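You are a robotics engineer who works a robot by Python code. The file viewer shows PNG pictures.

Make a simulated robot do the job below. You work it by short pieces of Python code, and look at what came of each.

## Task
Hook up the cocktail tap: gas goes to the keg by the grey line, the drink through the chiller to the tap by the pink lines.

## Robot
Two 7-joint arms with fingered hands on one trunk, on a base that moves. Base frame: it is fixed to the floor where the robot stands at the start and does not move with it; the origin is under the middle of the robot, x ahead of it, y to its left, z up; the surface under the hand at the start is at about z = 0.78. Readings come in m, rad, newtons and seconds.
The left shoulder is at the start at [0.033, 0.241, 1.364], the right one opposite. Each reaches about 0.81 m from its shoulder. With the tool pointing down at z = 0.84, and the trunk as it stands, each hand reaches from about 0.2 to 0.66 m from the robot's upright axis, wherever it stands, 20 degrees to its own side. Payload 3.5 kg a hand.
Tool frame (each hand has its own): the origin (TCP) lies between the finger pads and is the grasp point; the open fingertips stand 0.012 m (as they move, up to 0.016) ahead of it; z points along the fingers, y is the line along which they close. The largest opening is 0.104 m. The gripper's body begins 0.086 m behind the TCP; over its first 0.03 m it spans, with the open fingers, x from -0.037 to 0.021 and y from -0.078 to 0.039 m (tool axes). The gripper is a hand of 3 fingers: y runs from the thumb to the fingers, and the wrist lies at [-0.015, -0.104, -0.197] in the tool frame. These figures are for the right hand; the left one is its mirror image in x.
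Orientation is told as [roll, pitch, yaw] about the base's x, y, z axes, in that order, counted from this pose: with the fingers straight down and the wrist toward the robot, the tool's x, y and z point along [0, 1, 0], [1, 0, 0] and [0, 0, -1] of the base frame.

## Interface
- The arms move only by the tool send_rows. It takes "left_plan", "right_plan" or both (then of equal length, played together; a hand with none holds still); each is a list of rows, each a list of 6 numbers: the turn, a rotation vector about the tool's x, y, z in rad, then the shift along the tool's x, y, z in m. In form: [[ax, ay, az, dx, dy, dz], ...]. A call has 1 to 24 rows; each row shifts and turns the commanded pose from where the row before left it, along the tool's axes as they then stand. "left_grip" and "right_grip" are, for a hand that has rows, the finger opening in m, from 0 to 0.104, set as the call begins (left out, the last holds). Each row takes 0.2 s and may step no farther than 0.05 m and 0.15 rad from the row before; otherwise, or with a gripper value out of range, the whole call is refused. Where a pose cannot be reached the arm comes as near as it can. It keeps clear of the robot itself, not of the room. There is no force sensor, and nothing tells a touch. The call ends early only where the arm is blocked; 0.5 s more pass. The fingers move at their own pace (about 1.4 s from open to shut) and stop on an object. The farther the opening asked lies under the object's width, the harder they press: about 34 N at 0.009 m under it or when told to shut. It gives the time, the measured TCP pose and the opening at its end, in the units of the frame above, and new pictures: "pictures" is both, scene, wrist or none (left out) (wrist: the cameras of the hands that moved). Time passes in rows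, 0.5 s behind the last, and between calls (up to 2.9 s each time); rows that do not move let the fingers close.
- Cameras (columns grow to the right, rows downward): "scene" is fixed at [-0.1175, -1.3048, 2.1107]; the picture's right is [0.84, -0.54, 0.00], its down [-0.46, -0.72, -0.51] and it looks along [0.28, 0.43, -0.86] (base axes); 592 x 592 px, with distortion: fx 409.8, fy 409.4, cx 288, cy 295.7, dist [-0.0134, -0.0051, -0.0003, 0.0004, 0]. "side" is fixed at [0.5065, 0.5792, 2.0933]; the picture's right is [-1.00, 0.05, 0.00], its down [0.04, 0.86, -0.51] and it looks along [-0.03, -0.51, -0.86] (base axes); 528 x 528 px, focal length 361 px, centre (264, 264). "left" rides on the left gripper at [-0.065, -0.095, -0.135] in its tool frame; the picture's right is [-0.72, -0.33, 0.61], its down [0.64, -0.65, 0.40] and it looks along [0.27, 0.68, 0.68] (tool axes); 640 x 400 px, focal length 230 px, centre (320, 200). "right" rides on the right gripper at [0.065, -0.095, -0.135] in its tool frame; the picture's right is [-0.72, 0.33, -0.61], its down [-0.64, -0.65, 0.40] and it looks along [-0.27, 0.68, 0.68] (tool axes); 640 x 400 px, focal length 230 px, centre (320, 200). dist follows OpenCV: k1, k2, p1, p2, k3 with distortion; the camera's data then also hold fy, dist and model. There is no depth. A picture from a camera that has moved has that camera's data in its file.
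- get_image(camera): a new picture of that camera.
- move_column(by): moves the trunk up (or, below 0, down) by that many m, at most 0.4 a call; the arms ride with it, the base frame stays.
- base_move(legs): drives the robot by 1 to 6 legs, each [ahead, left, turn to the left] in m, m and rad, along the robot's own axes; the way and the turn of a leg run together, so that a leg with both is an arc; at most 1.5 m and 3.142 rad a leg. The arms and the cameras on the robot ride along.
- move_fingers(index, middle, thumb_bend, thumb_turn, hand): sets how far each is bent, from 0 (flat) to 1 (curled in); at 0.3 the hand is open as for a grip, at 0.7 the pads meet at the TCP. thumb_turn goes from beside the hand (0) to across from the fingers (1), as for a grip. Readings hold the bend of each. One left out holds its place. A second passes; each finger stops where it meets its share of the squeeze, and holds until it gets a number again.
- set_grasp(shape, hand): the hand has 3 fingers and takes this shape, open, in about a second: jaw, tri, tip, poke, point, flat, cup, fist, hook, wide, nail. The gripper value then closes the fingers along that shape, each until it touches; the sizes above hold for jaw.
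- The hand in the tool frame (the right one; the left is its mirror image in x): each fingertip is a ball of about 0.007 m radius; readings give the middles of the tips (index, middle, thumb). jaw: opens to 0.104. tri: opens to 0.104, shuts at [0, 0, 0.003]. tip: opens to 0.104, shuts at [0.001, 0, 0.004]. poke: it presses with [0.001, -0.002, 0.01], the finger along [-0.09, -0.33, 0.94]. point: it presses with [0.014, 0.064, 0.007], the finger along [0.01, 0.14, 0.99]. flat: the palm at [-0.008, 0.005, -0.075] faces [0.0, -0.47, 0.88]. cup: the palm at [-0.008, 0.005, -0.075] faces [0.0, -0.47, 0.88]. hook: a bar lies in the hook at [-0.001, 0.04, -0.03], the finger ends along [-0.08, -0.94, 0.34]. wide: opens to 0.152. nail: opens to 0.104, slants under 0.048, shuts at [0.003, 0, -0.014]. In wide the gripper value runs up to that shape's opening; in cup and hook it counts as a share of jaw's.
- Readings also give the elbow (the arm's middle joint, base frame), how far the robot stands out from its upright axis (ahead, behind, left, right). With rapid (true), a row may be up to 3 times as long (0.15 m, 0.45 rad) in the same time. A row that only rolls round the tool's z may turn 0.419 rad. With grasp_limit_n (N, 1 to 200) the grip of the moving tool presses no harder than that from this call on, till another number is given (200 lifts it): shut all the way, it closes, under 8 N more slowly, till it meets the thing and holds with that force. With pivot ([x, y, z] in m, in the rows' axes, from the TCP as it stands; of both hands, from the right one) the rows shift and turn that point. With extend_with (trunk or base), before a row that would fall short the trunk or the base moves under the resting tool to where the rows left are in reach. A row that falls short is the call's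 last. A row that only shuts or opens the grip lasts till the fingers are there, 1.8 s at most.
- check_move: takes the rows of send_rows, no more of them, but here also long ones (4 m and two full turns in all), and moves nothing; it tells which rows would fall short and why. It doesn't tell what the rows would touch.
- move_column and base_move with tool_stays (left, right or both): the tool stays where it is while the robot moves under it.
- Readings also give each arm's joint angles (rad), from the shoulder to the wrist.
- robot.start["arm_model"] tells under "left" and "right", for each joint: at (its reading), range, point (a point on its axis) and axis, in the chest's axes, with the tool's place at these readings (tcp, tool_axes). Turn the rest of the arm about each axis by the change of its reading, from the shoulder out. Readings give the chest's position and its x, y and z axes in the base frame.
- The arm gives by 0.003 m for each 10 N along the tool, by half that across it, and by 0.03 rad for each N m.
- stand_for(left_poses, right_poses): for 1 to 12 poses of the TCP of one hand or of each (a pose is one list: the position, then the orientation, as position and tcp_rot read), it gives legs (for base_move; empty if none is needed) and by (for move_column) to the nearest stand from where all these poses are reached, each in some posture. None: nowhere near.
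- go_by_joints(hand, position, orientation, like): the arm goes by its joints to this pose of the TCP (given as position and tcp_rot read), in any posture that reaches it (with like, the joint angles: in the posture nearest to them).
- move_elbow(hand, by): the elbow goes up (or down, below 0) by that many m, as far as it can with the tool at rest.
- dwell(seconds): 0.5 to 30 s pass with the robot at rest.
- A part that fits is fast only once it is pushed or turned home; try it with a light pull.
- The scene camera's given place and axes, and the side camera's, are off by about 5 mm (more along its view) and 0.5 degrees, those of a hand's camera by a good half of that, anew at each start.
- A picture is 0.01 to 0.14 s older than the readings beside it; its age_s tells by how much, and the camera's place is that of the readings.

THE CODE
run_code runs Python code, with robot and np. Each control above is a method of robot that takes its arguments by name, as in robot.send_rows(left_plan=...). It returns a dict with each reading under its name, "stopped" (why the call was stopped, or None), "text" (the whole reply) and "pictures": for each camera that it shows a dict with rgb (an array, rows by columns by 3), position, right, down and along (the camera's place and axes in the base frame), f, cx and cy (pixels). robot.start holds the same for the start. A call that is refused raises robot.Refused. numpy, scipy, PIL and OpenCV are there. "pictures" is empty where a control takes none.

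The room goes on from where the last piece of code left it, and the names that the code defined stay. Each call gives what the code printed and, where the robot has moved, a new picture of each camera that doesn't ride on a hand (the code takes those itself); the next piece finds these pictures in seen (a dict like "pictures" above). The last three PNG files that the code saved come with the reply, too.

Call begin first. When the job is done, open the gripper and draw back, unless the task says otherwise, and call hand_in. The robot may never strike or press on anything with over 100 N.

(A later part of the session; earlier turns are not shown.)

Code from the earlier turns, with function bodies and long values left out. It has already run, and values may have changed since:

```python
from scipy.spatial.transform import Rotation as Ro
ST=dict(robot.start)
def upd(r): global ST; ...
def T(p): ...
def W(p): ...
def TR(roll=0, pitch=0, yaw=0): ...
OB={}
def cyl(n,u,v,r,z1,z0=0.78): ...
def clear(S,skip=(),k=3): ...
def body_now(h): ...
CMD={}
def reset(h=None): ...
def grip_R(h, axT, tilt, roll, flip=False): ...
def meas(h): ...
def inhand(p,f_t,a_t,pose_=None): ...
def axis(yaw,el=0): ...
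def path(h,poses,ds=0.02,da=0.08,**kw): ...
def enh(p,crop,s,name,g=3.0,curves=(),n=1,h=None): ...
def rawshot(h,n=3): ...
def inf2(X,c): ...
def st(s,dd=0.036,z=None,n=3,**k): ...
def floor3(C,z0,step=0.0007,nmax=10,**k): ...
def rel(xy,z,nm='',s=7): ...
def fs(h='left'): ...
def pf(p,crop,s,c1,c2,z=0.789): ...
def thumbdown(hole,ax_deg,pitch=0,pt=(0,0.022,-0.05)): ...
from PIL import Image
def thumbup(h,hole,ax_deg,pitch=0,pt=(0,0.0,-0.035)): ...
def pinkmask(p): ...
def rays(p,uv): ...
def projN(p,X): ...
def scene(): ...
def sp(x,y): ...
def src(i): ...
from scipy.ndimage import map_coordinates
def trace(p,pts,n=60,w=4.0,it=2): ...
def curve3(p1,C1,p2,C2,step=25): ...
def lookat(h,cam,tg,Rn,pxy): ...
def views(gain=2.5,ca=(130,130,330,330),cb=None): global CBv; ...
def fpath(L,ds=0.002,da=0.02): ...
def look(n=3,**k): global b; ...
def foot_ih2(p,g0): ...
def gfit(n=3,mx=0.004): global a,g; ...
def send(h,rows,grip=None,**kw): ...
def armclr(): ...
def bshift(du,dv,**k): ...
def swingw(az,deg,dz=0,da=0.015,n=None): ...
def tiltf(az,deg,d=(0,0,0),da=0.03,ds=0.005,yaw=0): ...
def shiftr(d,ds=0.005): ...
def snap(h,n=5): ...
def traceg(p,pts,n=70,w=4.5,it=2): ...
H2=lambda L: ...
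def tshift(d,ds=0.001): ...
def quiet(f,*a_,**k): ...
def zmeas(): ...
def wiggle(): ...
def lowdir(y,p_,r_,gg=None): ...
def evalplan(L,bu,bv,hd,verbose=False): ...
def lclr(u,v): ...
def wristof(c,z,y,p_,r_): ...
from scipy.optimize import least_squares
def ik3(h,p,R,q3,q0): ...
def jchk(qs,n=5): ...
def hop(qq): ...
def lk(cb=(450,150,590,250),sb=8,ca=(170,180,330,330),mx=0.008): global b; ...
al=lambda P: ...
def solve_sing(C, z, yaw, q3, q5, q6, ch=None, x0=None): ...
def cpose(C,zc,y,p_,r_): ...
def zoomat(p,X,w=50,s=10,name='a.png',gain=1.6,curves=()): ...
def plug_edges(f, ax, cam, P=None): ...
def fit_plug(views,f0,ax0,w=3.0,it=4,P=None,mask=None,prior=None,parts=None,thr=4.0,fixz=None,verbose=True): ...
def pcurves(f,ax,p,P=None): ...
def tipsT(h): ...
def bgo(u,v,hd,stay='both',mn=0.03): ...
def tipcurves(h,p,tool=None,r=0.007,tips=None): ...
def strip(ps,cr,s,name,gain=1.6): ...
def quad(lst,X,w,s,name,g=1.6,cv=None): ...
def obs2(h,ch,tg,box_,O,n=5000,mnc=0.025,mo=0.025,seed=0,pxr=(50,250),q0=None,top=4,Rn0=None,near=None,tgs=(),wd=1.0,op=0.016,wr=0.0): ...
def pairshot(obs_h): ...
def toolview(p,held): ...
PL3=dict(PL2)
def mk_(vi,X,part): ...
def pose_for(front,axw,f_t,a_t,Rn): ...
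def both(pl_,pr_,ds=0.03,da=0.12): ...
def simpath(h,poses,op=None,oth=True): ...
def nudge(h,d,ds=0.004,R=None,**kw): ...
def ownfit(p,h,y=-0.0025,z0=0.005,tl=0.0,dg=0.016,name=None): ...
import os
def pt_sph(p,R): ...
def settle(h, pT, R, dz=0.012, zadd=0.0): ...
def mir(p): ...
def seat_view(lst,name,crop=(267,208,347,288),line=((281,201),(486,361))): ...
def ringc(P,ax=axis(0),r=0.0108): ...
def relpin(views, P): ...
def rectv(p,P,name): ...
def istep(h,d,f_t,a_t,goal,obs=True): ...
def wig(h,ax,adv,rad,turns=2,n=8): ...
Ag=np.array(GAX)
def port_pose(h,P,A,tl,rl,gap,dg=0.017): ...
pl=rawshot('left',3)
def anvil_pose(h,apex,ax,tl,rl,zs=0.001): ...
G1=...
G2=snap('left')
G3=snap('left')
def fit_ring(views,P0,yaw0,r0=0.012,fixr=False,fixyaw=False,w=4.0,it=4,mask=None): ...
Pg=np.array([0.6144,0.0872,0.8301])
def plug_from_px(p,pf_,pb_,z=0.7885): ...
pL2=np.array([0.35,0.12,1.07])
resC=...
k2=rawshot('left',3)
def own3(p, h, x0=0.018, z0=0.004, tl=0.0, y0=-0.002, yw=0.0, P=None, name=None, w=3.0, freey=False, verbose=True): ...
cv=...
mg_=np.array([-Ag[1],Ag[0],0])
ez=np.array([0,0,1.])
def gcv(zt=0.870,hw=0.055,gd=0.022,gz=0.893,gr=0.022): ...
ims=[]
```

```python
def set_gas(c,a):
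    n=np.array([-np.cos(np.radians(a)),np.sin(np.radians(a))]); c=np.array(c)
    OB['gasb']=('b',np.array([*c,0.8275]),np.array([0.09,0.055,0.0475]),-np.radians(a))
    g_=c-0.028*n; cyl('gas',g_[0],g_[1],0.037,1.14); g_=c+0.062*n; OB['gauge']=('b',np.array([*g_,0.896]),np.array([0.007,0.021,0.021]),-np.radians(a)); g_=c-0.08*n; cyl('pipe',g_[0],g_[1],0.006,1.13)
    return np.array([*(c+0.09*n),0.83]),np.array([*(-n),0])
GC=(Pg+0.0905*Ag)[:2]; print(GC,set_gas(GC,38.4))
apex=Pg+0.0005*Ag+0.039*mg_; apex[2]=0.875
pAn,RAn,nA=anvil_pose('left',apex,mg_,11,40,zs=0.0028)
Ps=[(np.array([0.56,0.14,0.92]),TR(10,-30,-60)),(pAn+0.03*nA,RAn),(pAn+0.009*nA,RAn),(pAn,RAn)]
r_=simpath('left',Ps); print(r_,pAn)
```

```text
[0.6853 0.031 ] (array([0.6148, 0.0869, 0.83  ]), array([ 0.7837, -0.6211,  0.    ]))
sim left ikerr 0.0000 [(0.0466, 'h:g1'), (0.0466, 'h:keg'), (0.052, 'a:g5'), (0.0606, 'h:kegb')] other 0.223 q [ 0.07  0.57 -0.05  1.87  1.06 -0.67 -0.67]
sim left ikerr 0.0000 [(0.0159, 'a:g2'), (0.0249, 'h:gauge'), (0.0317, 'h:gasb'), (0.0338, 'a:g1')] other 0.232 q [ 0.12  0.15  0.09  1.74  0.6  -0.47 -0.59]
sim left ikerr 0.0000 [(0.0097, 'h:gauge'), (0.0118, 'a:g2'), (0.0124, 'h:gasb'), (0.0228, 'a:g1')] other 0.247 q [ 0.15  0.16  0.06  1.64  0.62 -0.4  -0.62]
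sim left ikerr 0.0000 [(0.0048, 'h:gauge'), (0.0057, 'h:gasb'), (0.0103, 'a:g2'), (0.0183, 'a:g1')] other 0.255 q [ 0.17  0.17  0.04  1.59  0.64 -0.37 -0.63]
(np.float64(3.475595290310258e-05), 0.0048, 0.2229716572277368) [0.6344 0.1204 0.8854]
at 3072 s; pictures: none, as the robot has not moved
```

```python
path('left',Ps[:1],ds=0.02)
print(T(ST['left_elbow']))
r=upd(robot.move_elbow(hand='left',by=0.08)); reset('left'); print(r['stopped'],T(ST['left_elbow']),ST['left_joint angles'])
r_=simpath('left',Ps[1:]); print(r_)
```

```text
left T [0.5601 0.1372 0.9194] err mm [ 0.1 -2.8 -0.6] rot [-2. -2.  1.] q [0.084, 0.59, -0.082, 1.861, 1.047, -0.642, -0.642]
[0.2119 0.4362 1.0074]
None [0.2649 0.4959 1.0853] [0.25, 0.967, -0.532, 1.861, 0.815, -0.288, -0.07]
sim left ikerr 0.0001 [(0.025, 'h:gauge'), (0.026, 'a:g2'), (0.0317, 'h:gasb'), (0.0385, 'a:g1')] other 0.232 q [ 0.12  0.38 -0.12  1.74  0.27 -0.36 -0.03]
sim left ikerr 0.0000 [(0.0098, 'h:gauge'), (0.0123, 'h:gasb'), (0.0211, 'a:g2'), (0.027, 'a:g1')] other 0.247 q [ 0.16  0.36 -0.15  1.64  0.27 -0.3  -0.04]
sim left ikerr 0.0000 [(0.0049, 'h:gauge'), (0.0056, 'h:gasb'), (0.0197, 'a:g2'), (0.0212, 'a:g1')] other 0.255 q [ 0.18  0.36 -0.16  1.6   0.27 -0.28 -0.05]
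(np.float64(5.975929389761285e-05), 0.0049, 0.23242867929907232)
at 3076 s; pictures: scene, side
```

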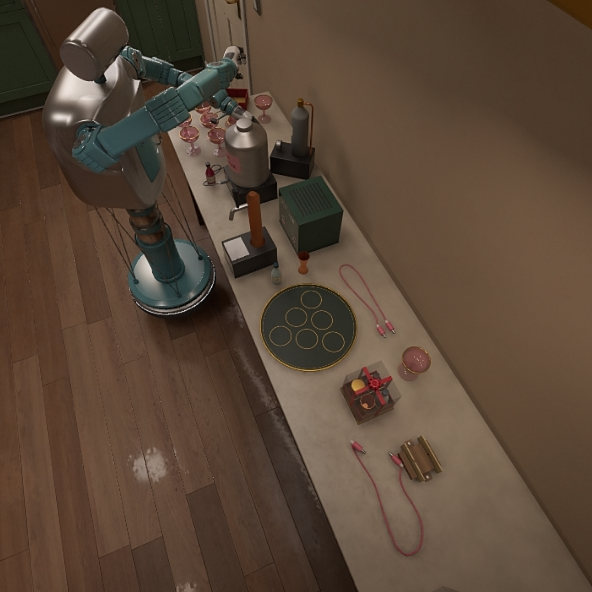

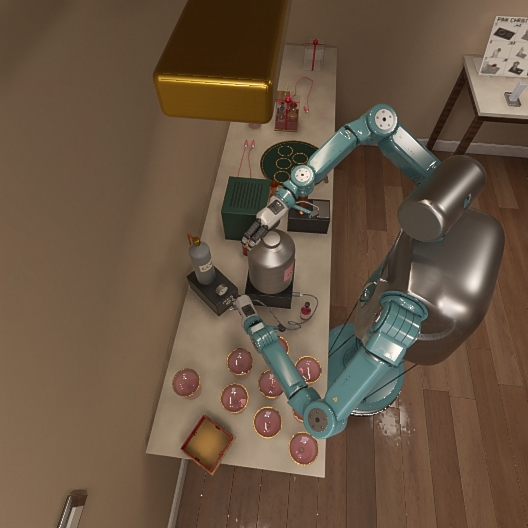

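```python
def approach(h,goal,R_,n,d0=0.024,d1=0.010):
    path(h,[(goal+d0*n,R_),(goal+(d1+0.004)*n,R_)],ds=0.015)
    t,Rm=meas(h); e=T(t)-(goal+(d1+0.004)*n); er=Ro.from_matrix(Rm@R_.T).as_rotvec()
    path(h,[(goal+d1*n-e,Ro.from_rotvec(-er).as_matrix()@R_)],ds=0.002)
    t,Rm=meas(h); print(' off mm',((T(t)-goal)*1000).round(1),'along n %.1f'%((T(t)-goal)@n*1000))
path('left',[(pAn+0.035*nA,RAn)],ds=0.015); print(clear(body_now('left'),k=5))
approach('left',pAn,RAn,nA); print(clear(body_now('left'),k=5))
k3=rawshot('left',3); own3(k3,'left',0.0176,0.003,1,name='b.png'); enh(k3,(0,0,640,400),1.5,'a.png',g=1.6)
```

```text
left T [0.6187 0.1389 0.9111] err mm [ 1.9  4.5 -1.1] rot [ 6.  3. -3.] q [0.113, 0.41, -0.127, 1.752, 0.262, -0.365, 0.0]
[(0.0293, 'g2'), (0.0312, 'gauge'), (0.0364, 'gasb'), (0.0399, 'g5'), (0.0416, 'g1')]
left T [0.6266 0.1285 0.8951] err mm [-0.7  2.5 -1. ] rot [ 6.  3. -3.] q [0.154, 0.384, -0.157, 1.658, 0.253, -0.312, -0.012]
left T [0.6302 0.1256 0.8928] err mm [ 0.6  3.1 -2. ] rot [ 0. -0.  3.] q [0.162, 0.365, -0.152, 1.635, 0.243, -0.293, -0.014]
 off mm [-4.1  4.9  7.1] along n 9.4
[(0.0113, 'gauge'), (0.0132, 'gasb'), (0.0208, 'g2'), (0.026, 'g1'), (0.04, 'g5')]
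left dg 0.0193 z 0.0028 tilt -3.3 y -0.0020 n 25 mad 0.24
at 3079 s; pictures: scene, side, b.png, a.png
```

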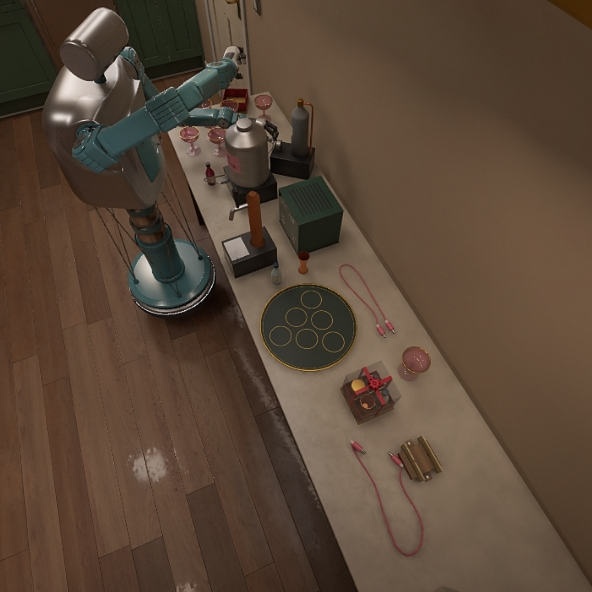

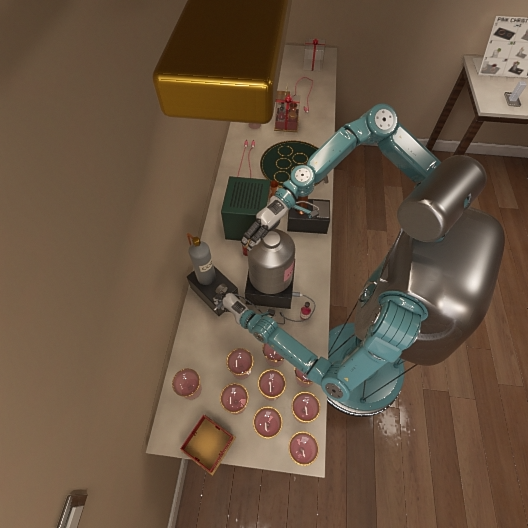

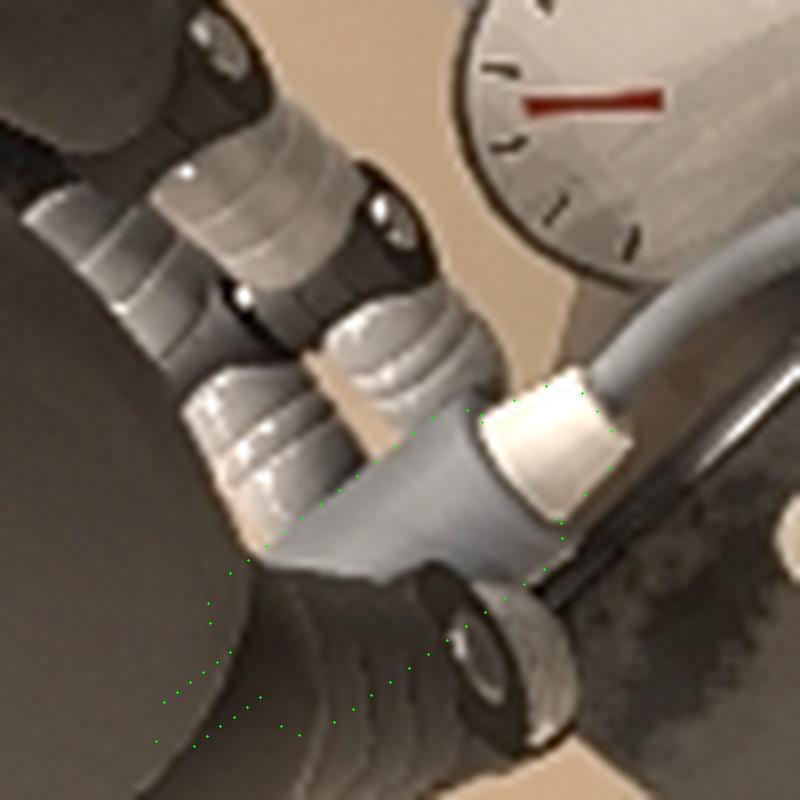

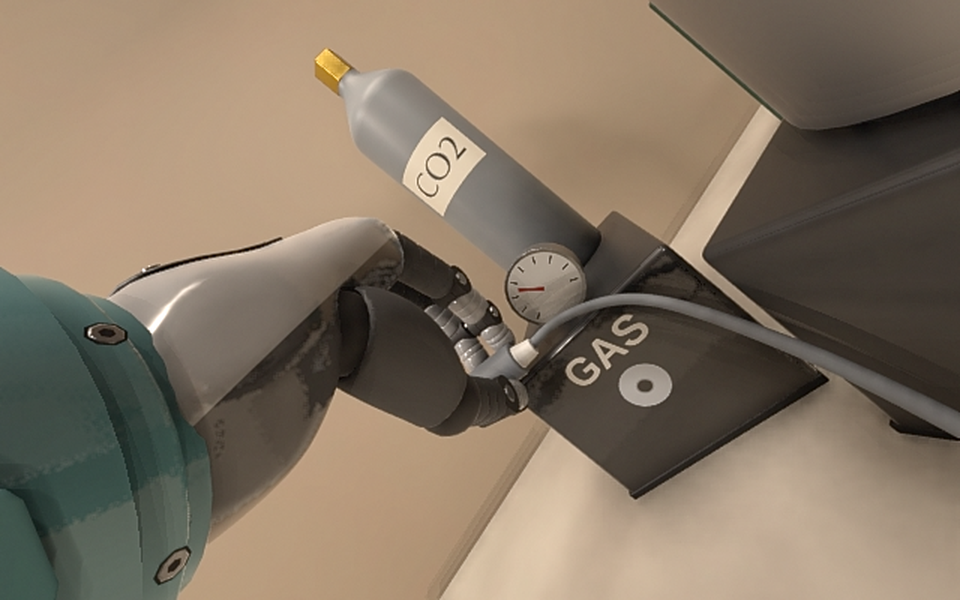

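```python
KS=[k3]; gs=[0.018,0.003,-1]
def anv_step(h,d,n,goal):
    nudge(h,-d*n,ds=0.0015); k=rawshot(h,3); t=T(k['tc'][0]); off=t-goal
    f,a=own3(k,h,*gs); x0=f[0]/a[0]; gs[:]=[x0,f[2]-a[2]*x0,np.degrees(np.arcsin(a[2]))]
    print('  along n %.1f'%(off@n*1000),'side',((off-(off@n)*n)*1000).round(1),'lag %.1f'%((t-T(CMD[h][0]))@n*1000),ST[h+'_opening'],ST[h+'_fingertips']); KS.append(k); return k
for d in (0.004,0.002,0.002): anv_step('left',d,nA,pAn)
strip(KS[-4:],(290,190,380,280),6,'a.png',gain=2)
```

```text
left T [0.6318 0.124  0.8913] err mm [ 0.2  3.  -0.5] rot [1. 1. 2.] q [0.166, 0.36, -0.155, 1.627, 0.241, -0.288, -0.016]
left dg 0.0193 z 0.0028 tilt -3.3 y -0.0020 n 25 mad 0.22
  along n 6.7 side [0.8 0.4 0.3] lag 0.1 0.0111 [[-0.0097, 0.012, 0.0038], [0.0091, 0.0127, 0.0029], [-0.0006, -0.0164, 0.0045]]
left T [0.6326 0.1227 0.8877] err mm [-0.   2.5 -2.6] rot [1. 1. 2.] q [0.171, 0.356, -0.159, 1.614, 0.239, -0.281, -0.017]
left dg 0.0195 z 0.0027 tilt -2.6 y -0.0020 n 24 mad 0.30
  along n 4.2 side [ 0.2  0.3 -0. ] lag -0.4 0.0118 [[-0.0097, 0.012, 0.0038], [0.0088, 0.0126, 0.0022], [-0.0006, -0.0164, 0.0045]]
left T [0.6333 0.1222 0.8871] err mm [-0.3  2.8 -1.6] rot [ 0. -1.  4.] q [0.176, 0.356, -0.161, 1.604, 0.241, -0.276, -0.017]
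left dg 0.0200 z 0.0023 tilt -0.8 y -0.0020 n 24 mad 0.22
  along n 1.3 side [0.5 0.4 0.1] lag -1.3 0.0118 [[-0.0097, 0.012, 0.0038], [0.0088, 0.0126, 0.0022], [-0.0006, -0.0164, 0.0045]]
at 3082 s; pictures: scene, side, a.png
```

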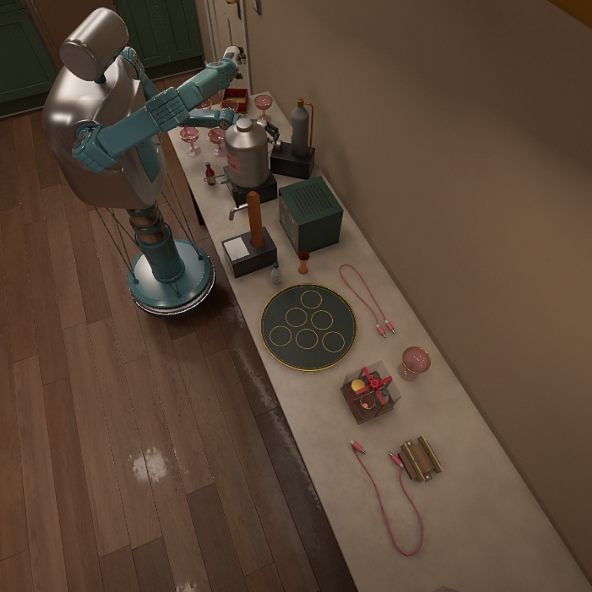

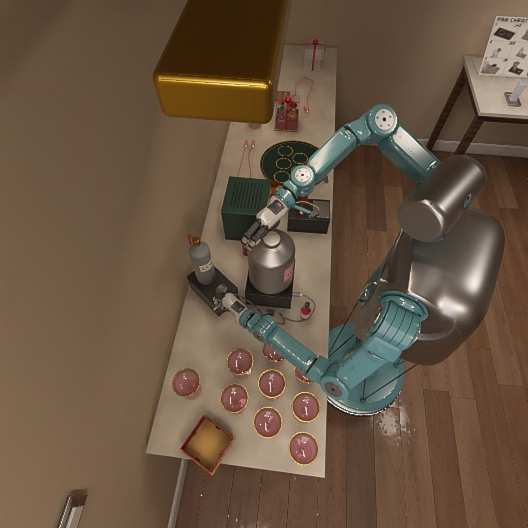

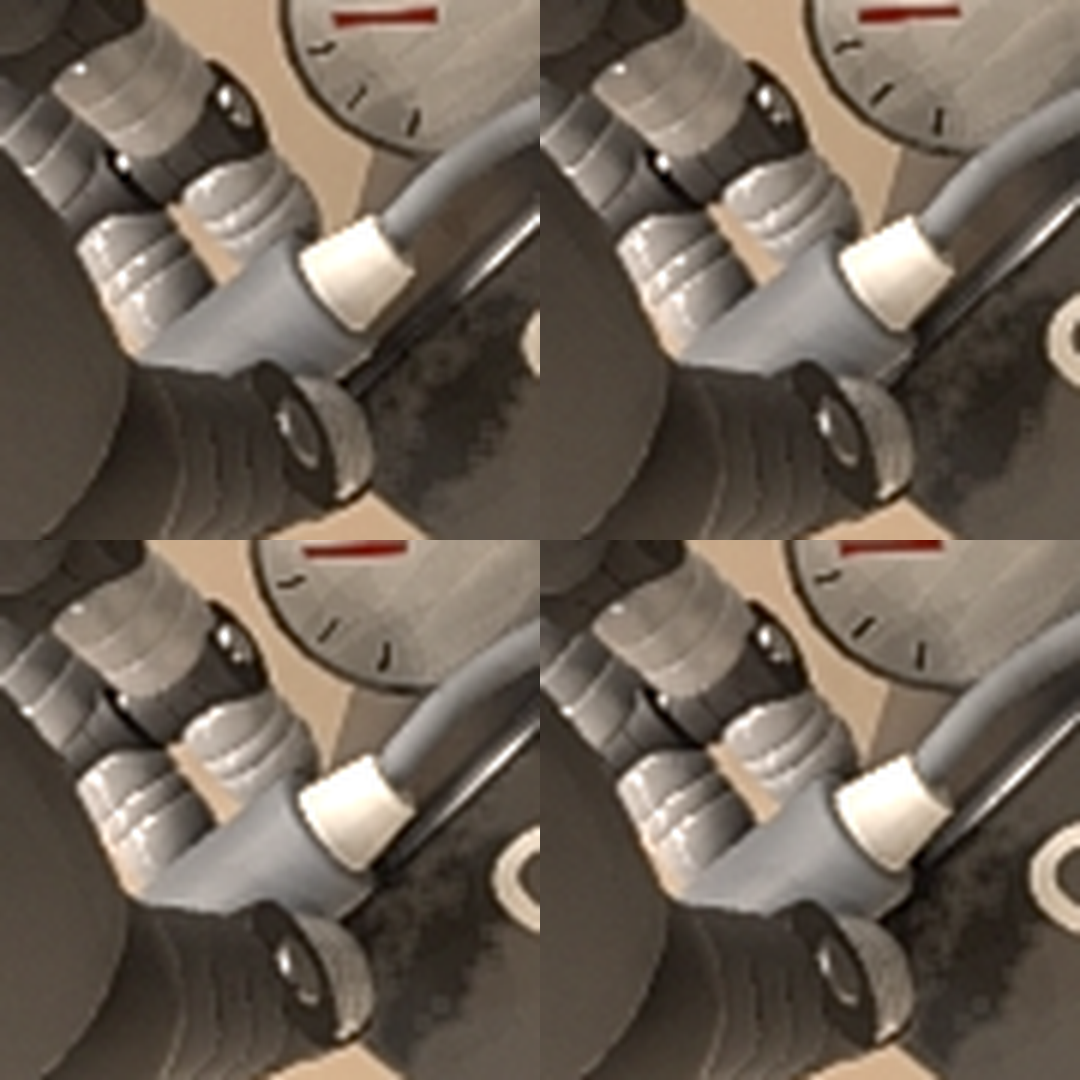

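```python
for d in (0.0015,0.0015): anv_step('left',d,nA,pAn)
strip([KS[0]]+KS[-3:],(290,190,380,280),6,'a.png',gain=2)
```

```text
left T [0.6327 0.1213 0.8877] err mm [-1.6  2.5  0.1] rot [ 0. -1.  4.] q [0.18, 0.354, -0.162, 1.6, 0.239, -0.274, -0.019]
left dg 0.0207 z 0.0012 tilt -4.6 y -0.0020 n 24 mad 0.28
  along n 1.1 side [ 1.6 -0.4  1.2] lag -0.0 0.0129 [[-0.0097, 0.012, 0.0038], [0.009, 0.0141, 0.0036], [0.0015, -0.0158, 0.0034]]
left T [0.6351 0.1221 0.8868] err mm [0.  3.9 0.4] rot [ 0. -0.  4.] q [0.183, 0.354, -0.164, 1.593, 0.241, -0.272, -0.019]
left dg 0.0214 z 0.0009 tilt 0.1 y -0.0020 n 23 mad 0.28
  along n 0.1 side [1.6 1.3 0.4] lag 0.6 0.013 [[-0.0097, 0.012, 0.0038], [0.009, 0.0141, 0.0036], [0.0015, -0.0158, 0.0034]]
at 3083 s; pictures: scene, side, a.png
```

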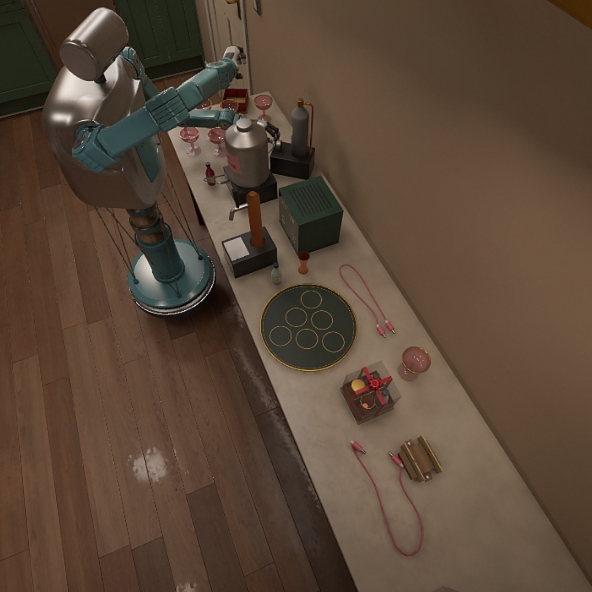

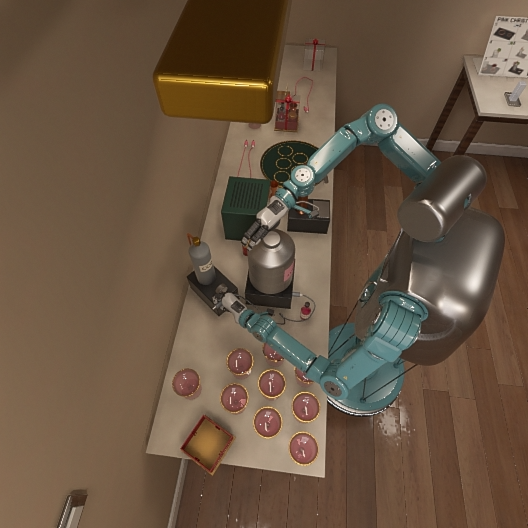

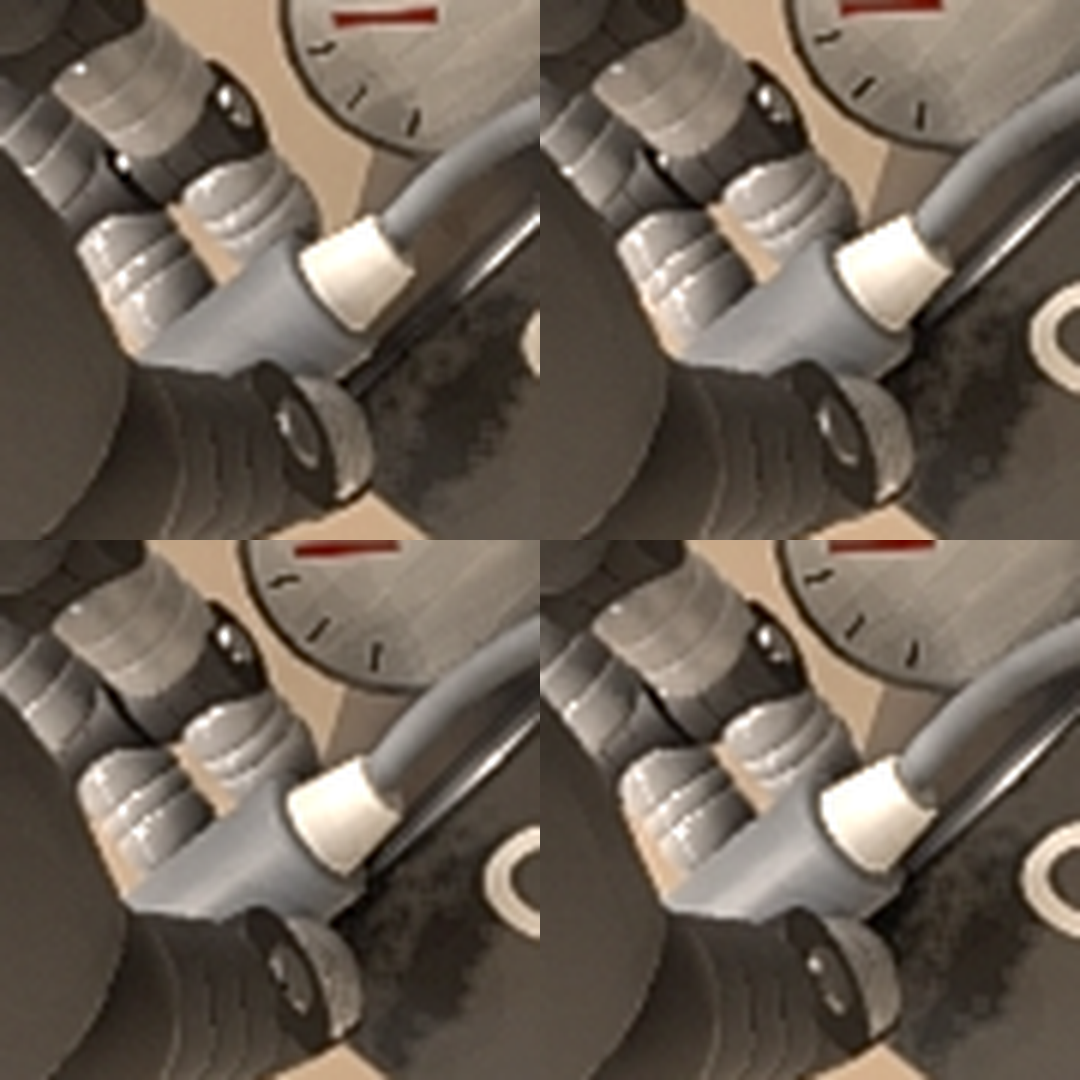

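```python
anv_step('left',0.0015,nA,pAn)
strip([KS[0]]+KS[-3:],(290,190,380,280),6,'a.png',gain=2)
```

```text
left T [0.6354 0.1204 0.8846] err mm [-0.5  2.9 -0.7] rot [ 0. -0.  4.] q [0.187, 0.351, -0.166, 1.587, 0.239, -0.267, -0.021]
left dg 0.0221 z -0.0000 tilt 7.2 y -0.0020 n 23 mad 0.26
  along n -1.4 side [ 1.2 -0.   0.8] lag 0.5 0.0123 [[-0.0097, 0.012, 0.0038], [0.009, 0.0141, 0.0036], [0.0006, -0.0165, 0.0029]]
at 3084 s; pictures: scene, side, a.png
```

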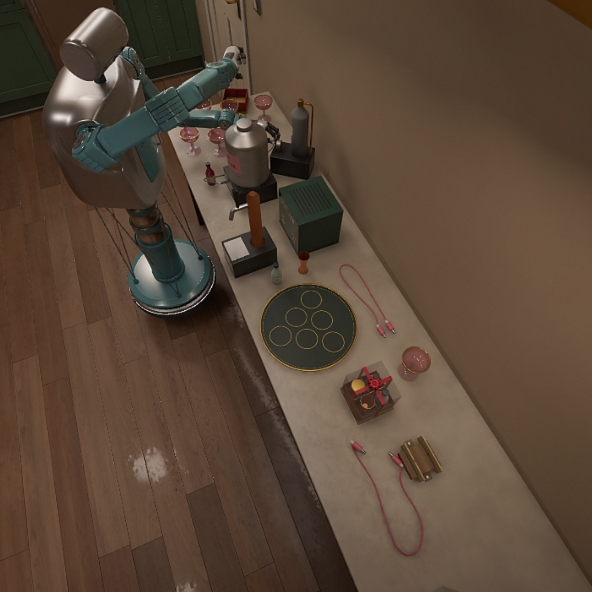

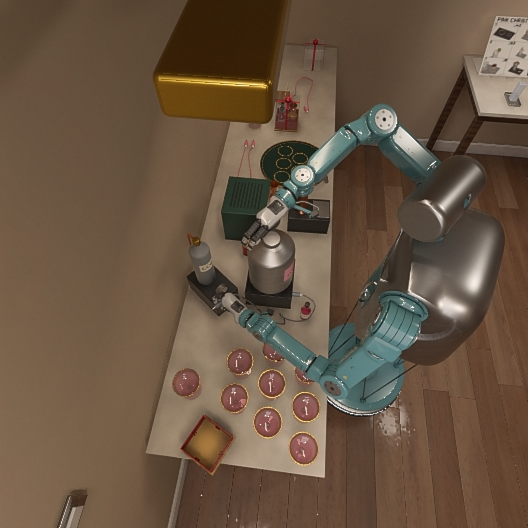

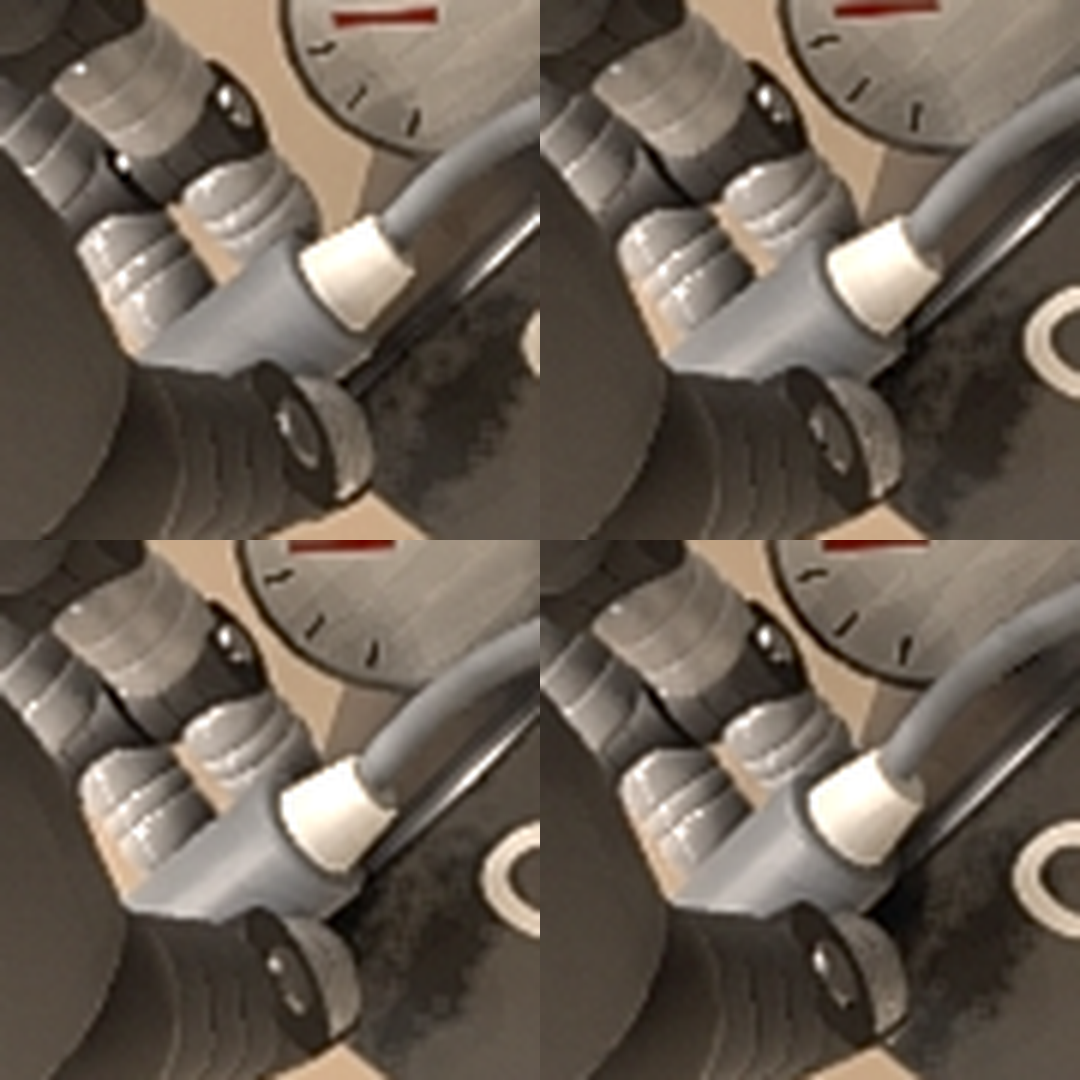

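```python
anv_step('left',-0.012,nA,pAn)
r=send('left',[[0]*6]*4,0.0,grasp_limit_n=6); anv_step('left',-0.015,nA,pAn)
strip([KS[0]]+KS[-3:],(290,190,380,280),6,'a.png',gain=2)
RLc=[grip_R('left',axis(-15),8,r_) for r_ in (25,55)]
Ps=[(np.array([0.54,0.15,0.95]),TR(10,-30,-65)),(np.array([0.42,0.15,1.03]),RLc[0]),(pL2+[0.01,0,0],RLc[1])]
print(simpath('left',Ps))
```

```text
left T [0.6303 0.1249 0.894 ] err mm [ 0.5  2.5 -0.5] rot [ 0. -0.  4.] q [0.161, 0.367, -0.152, 1.642, 0.243, -0.298, -0.012]
left dg 0.0211 z 0.0009 tilt 9.3 y -0.0020 n 22 mad 0.26
  along n 10.3 side [ 1.5  2.  -0.1] lag 0.2 0.0119 [[-0.0097, 0.012, 0.0038], [0.009, 0.0134, 0.0032], [0.0006, -0.0165, 0.0029]]
left T [0.6223 0.1326 0.9049] err mm [ 0.   4.3 -1.1] rot [ 0. -0.  4.] q [0.129, 0.38, -0.131, 1.712, 0.244, -0.337, -0.003]
left dg 0.0212 z 0.0008 tilt 8.1 y -0.0020 n 22 mad 0.19
  along n 25.7 side [ 0.1  1.5 -0.7] lag 0.7 0.0102 [[-0.0097, 0.012, 0.0038], [0.0078, 0.0134, 0.0042], [0.0001, -0.0159, 0.0045]]
sim left ikerr 0.0002 [(0.0418, 'h:g1'), (0.0491, 'h:gauge'), (0.053, 'h:gasb'), (0.0563, 'a:g5')] other 0.198 q [ 0.29  1.17 -0.62  1.96  1.03 -0.21 -0.14]
sim left ikerr 0.0002 [(0.0627, 'h:keg'), (0.0862, 'h:g1'), (0.0957, 'h:kegn'), (0.1257, 'a:g1')] other 0.141 q [ 0.24  1.21 -0.26  2.08  2.08 -0.93 -1.17]
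sim left ikerr 0.0000 [(0.0669, 'h:keg'), (0.0999, 'h:kegn'), (0.1208, 'a:g5'), (0.1332, 'a:g7')] other 0.146 q [-0.17  0.89  0.06  2.15  2.38 -0.93 -1.47]
(np.float64(0.0002404866067975878), 0.0418, 0.14086425344937809)
at 3089 s; pictures: scene, side, a.png
```

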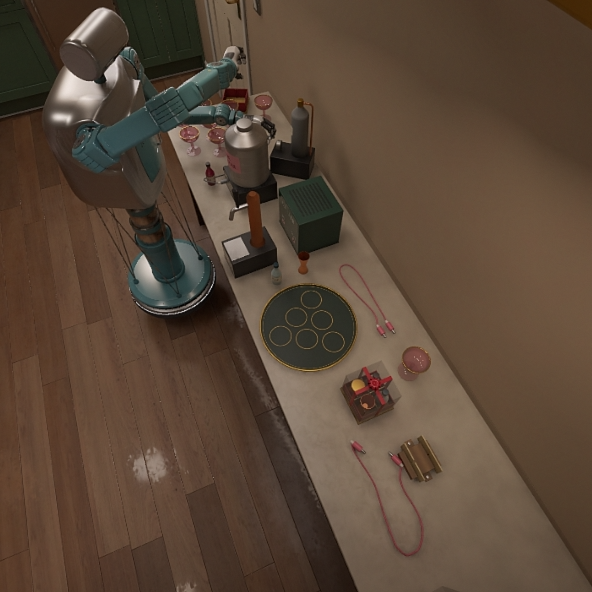

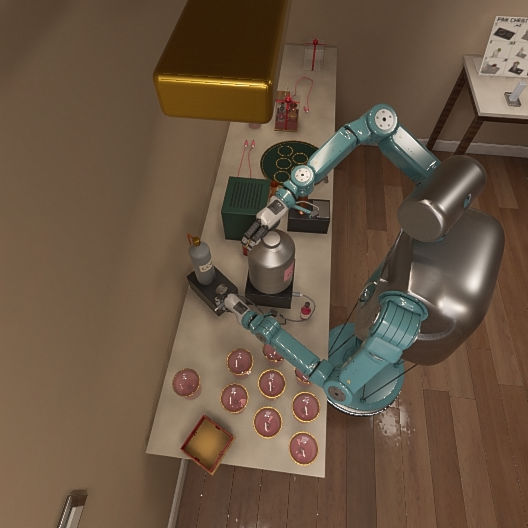

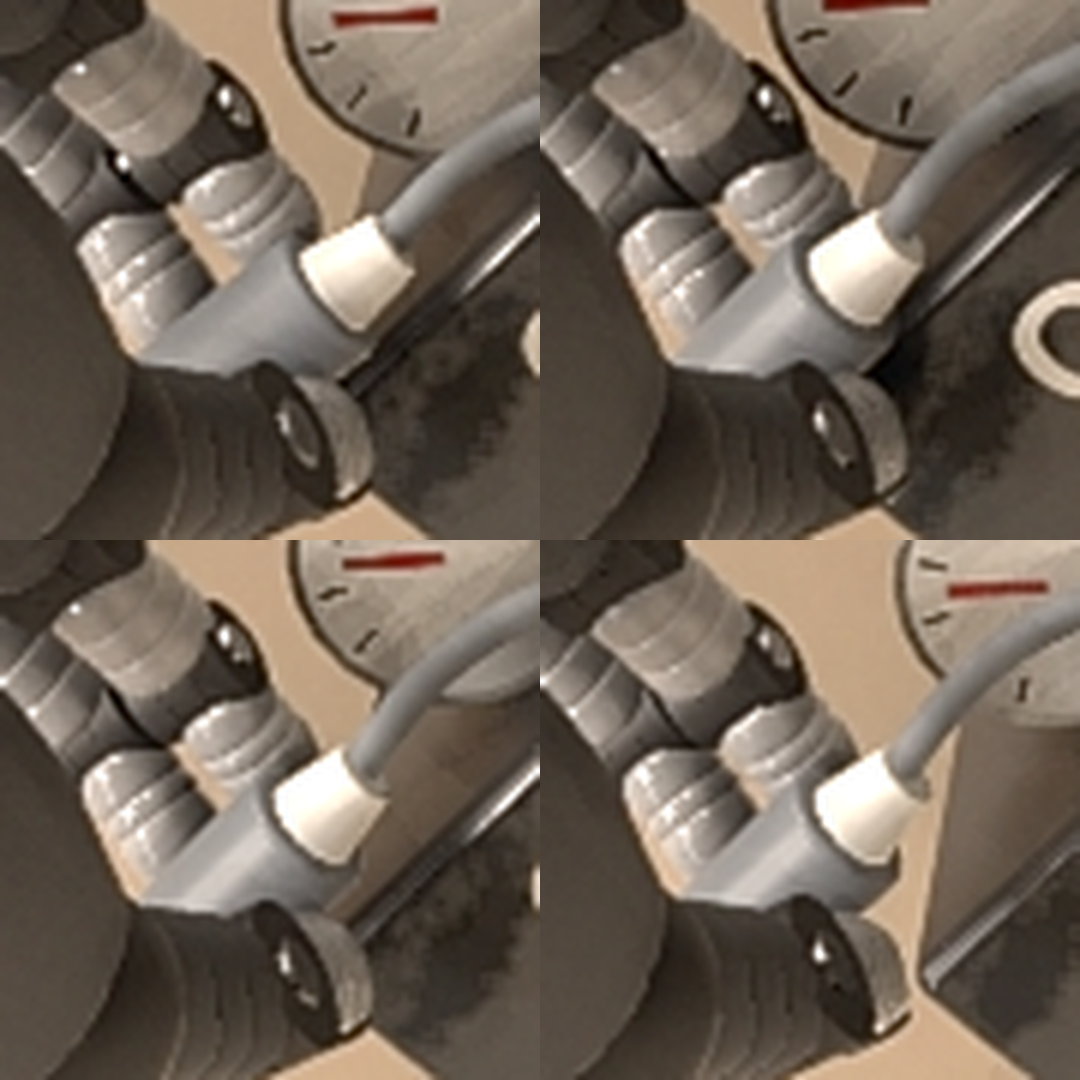

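```python
dsh=np.array([0.02,0.03,0.0]); pC=pL2+dsh
Ps=[(np.array([0.54,0.16,0.95]),TR(10,-30,-65)),(np.array([0.42,0.17,1.03]),RLc[0]),(pC,RLc[1])]
r_=simpath('left',Ps); print(r_)
path('left',Ps,ds=0.02)
pO,RO,_=resC[1]; pO=pO+dsh
Pr=[(pO+[0.02,-0.03,0.13],RO),(pO,RO)]
r_=simpath('right',Pr); print(r_)
if r_[0]<0.003 and r_[1]>0.02 and r_[2]>0.025:
    path('right',Pr,ds=0.02)
    c1=pairshot('right'); fA,aA=own3(c1['own'],'left',*gs)
    f_,a_=inhand(c1,fA,aA,c1['held'])
    enh(c1,(0,0,640,400),1.5,'a.png',g=1.5)
    zoomat(c1,f_,80,6,'b.png',1.6,pcurves(f_,a_,c1,PL3))
```

```text
sim left ikerr 0.0002 [(0.0403, 'h:g1'), (0.0512, 'h:gauge'), (0.0542, 'h:gasb'), (0.0577, 'a:g1')] other 0.202 q [ 0.33  1.22 -0.69  1.96  1.04 -0.15 -0.12]
sim left ikerr 0.0003 [(0.0777, 'h:keg'), (0.0804, 'h:g1'), (0.0971, 'h:g0'), (0.1107, 'h:kegn')] other 0.153 q [ 0.11  1.24 -0.14  2.07  2.14 -0.95 -1.24]
sim left ikerr 0.0000 [(0.0879, 'h:keg'), (0.1209, 'h:kegn'), (0.1253, 'a:g5'), (0.1286, 'h:g1')] other 0.158 q [-0.22  0.89  0.18  2.09  2.44 -1.04 -1.5 ]
(np.float64(0.00026663518990126966), 0.0403, 0.1528734350781724)
left T [0.3706 0.1536 1.0685] err mm [ 0.6  3.6 -1.5] rot [-1. -2.  2.] q [2.025, 1.527, -2.538, 2.1, 0.262, 0.864, 0.73]
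sim right ikerr 0.0001 [(0.1161, 'h:kegn'), (0.1457, 'h:keg'), (0.164, 'a:kegn'), (0.1918, 'h:gas')] other 0.126 q [ 2.25 -0.32 -2.18  0.95  0.31  0.62  1.53]
sim right ikerr 0.0000 [(0.0529, 'a:kegn'), (0.054, 'h:kegn'), (0.0587, 'h:keg'), (0.0808, 'a:keg')] other 0.042 q [ 1.99 -0.34 -2.16  1.11  0.27  0.33  1.34]
(np.float64(5.4420337046011635e-05), 0.0529, 0.04240640572724272)
right T [0.499  0.1965 1.0862] err mm [-1.1  0.3 -0.7] rot [ 0. -1.  2.] q [1.817, -0.257, -1.899, 1.112, -0.581, 0.36, 1.908]
139 right [0.3817 0.0715 1.1506]
left dg 0.0202 z 0.0002 tilt 7.2 y -0.0020 n 23 mad 0.18
b.png (60, 88, 220, 248) 6
at 3099 s; pictures: scene, side, a.png, b.png
```

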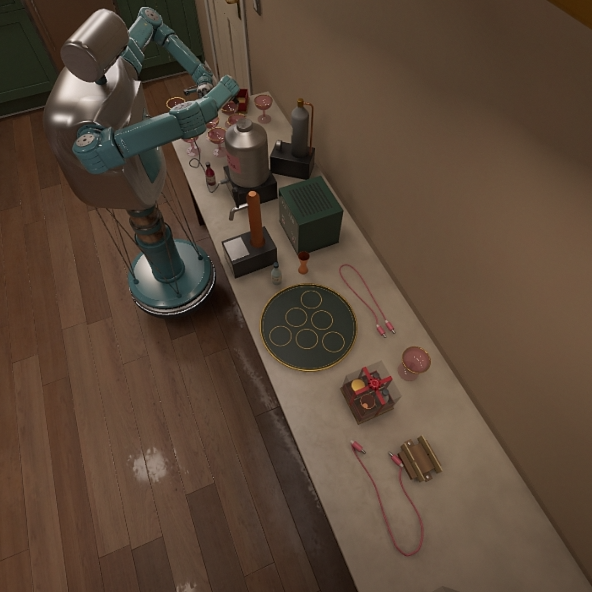

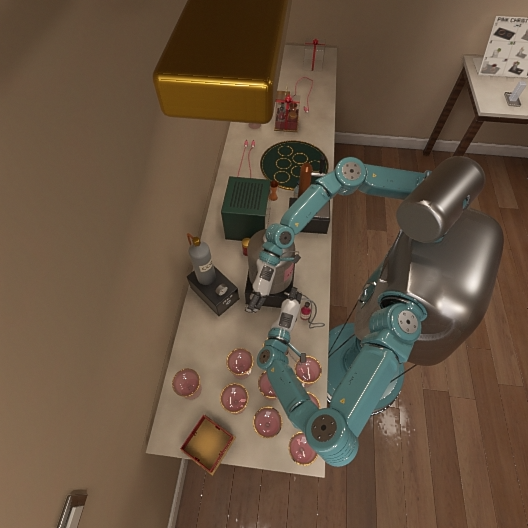

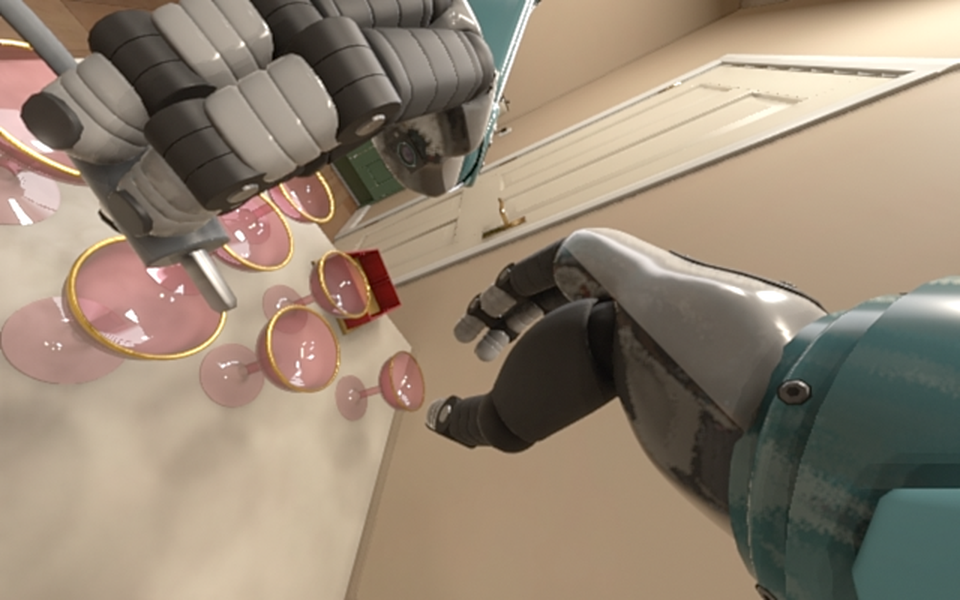

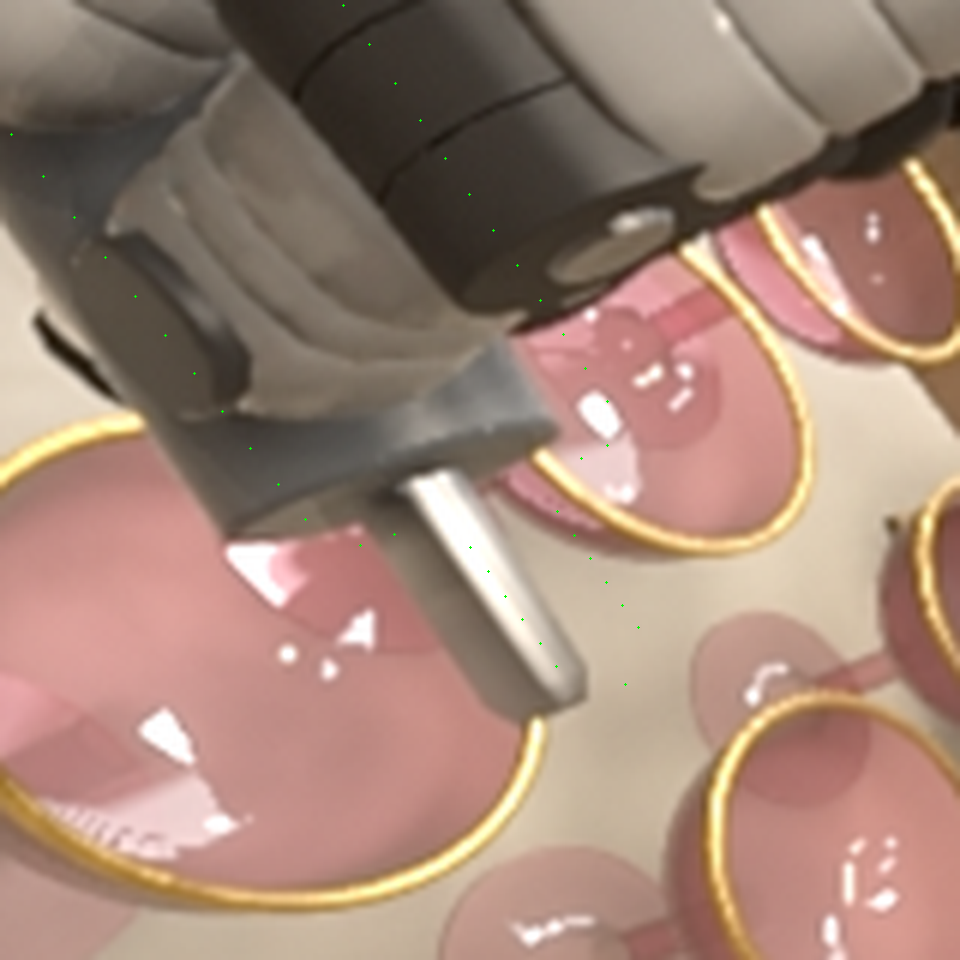

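```python
CS=[c1]
for rl_,dp in ((88,[0.0,0.0,-0.005]),(22,[-0.005,0.01,-0.03])):
    R_=grip_R('left',axis(-15),8,rl_); r_=simpath('left',[(pC+dp,R_)]); print(r_)
    if r_[0]<0.003 and r_[1]>0.025 and r_[2]>0.02:
        path('left',[(pC+dp,R_)],ds=0.01,da=0.1); CS.append(pairshot('right'))
fA=np.array([0.0185,0.0,0.0065]); aA=np.array([0.99,0,0.125])
TV=[toolview(c,c['held']) for c in CS]
quad(TV,fA,70,4,'a.png',cv=lambda p:pcurves(fA,aA,p,PL3))
for c in CS: own3(c['own'],'left',*gs)
```

```text
sim left ikerr 0.0001 [(0.0195, 'a:g3'), (0.0229, 'h:g3'), (0.0288, 'a:g1'), (0.032, 'h:g1')] other 0.046 q [ 1.44  1.13 -2.41  1.79  0.79  1.6   0.19]
(np.float64(6.151692460935457e-05), 0.0195, 0.04621339043703089)
sim left ikerr 0.0001 [(0.0956, 'h:keg'), (0.1285, 'h:kegn'), (0.1362, 'h:g1'), (0.1755, 'a:g1')] other 0.043 q [ 2.1   1.58 -2.3   2.33 -0.86  0.61  1.87]
(np.float64(8.874432332838944e-05), 0.0956, 0.042502370371233084)
left T [0.3651 0.1618 1.0389] err mm [ 0.1  1.8 -1.1] rot [ 1. -1.  1.] q [2.072, 1.59, -2.272, 2.328, -0.86, 0.613, 1.864]
140 right [0.3813 0.0717 1.1509]
tmp.png (57, 99, 197, 239) 4
tmp.png (12, 104, 152, 244) 4
left dg 0.0202 z 0.0002 tilt 7.2 y -0.0020 n 23 mad 0.18
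left dg 0.0202 z 0.0003 tilt 6.7 y -0.0020 n 23 mad 0.14
at 3101 s; pictures: scene, side, a.png
```

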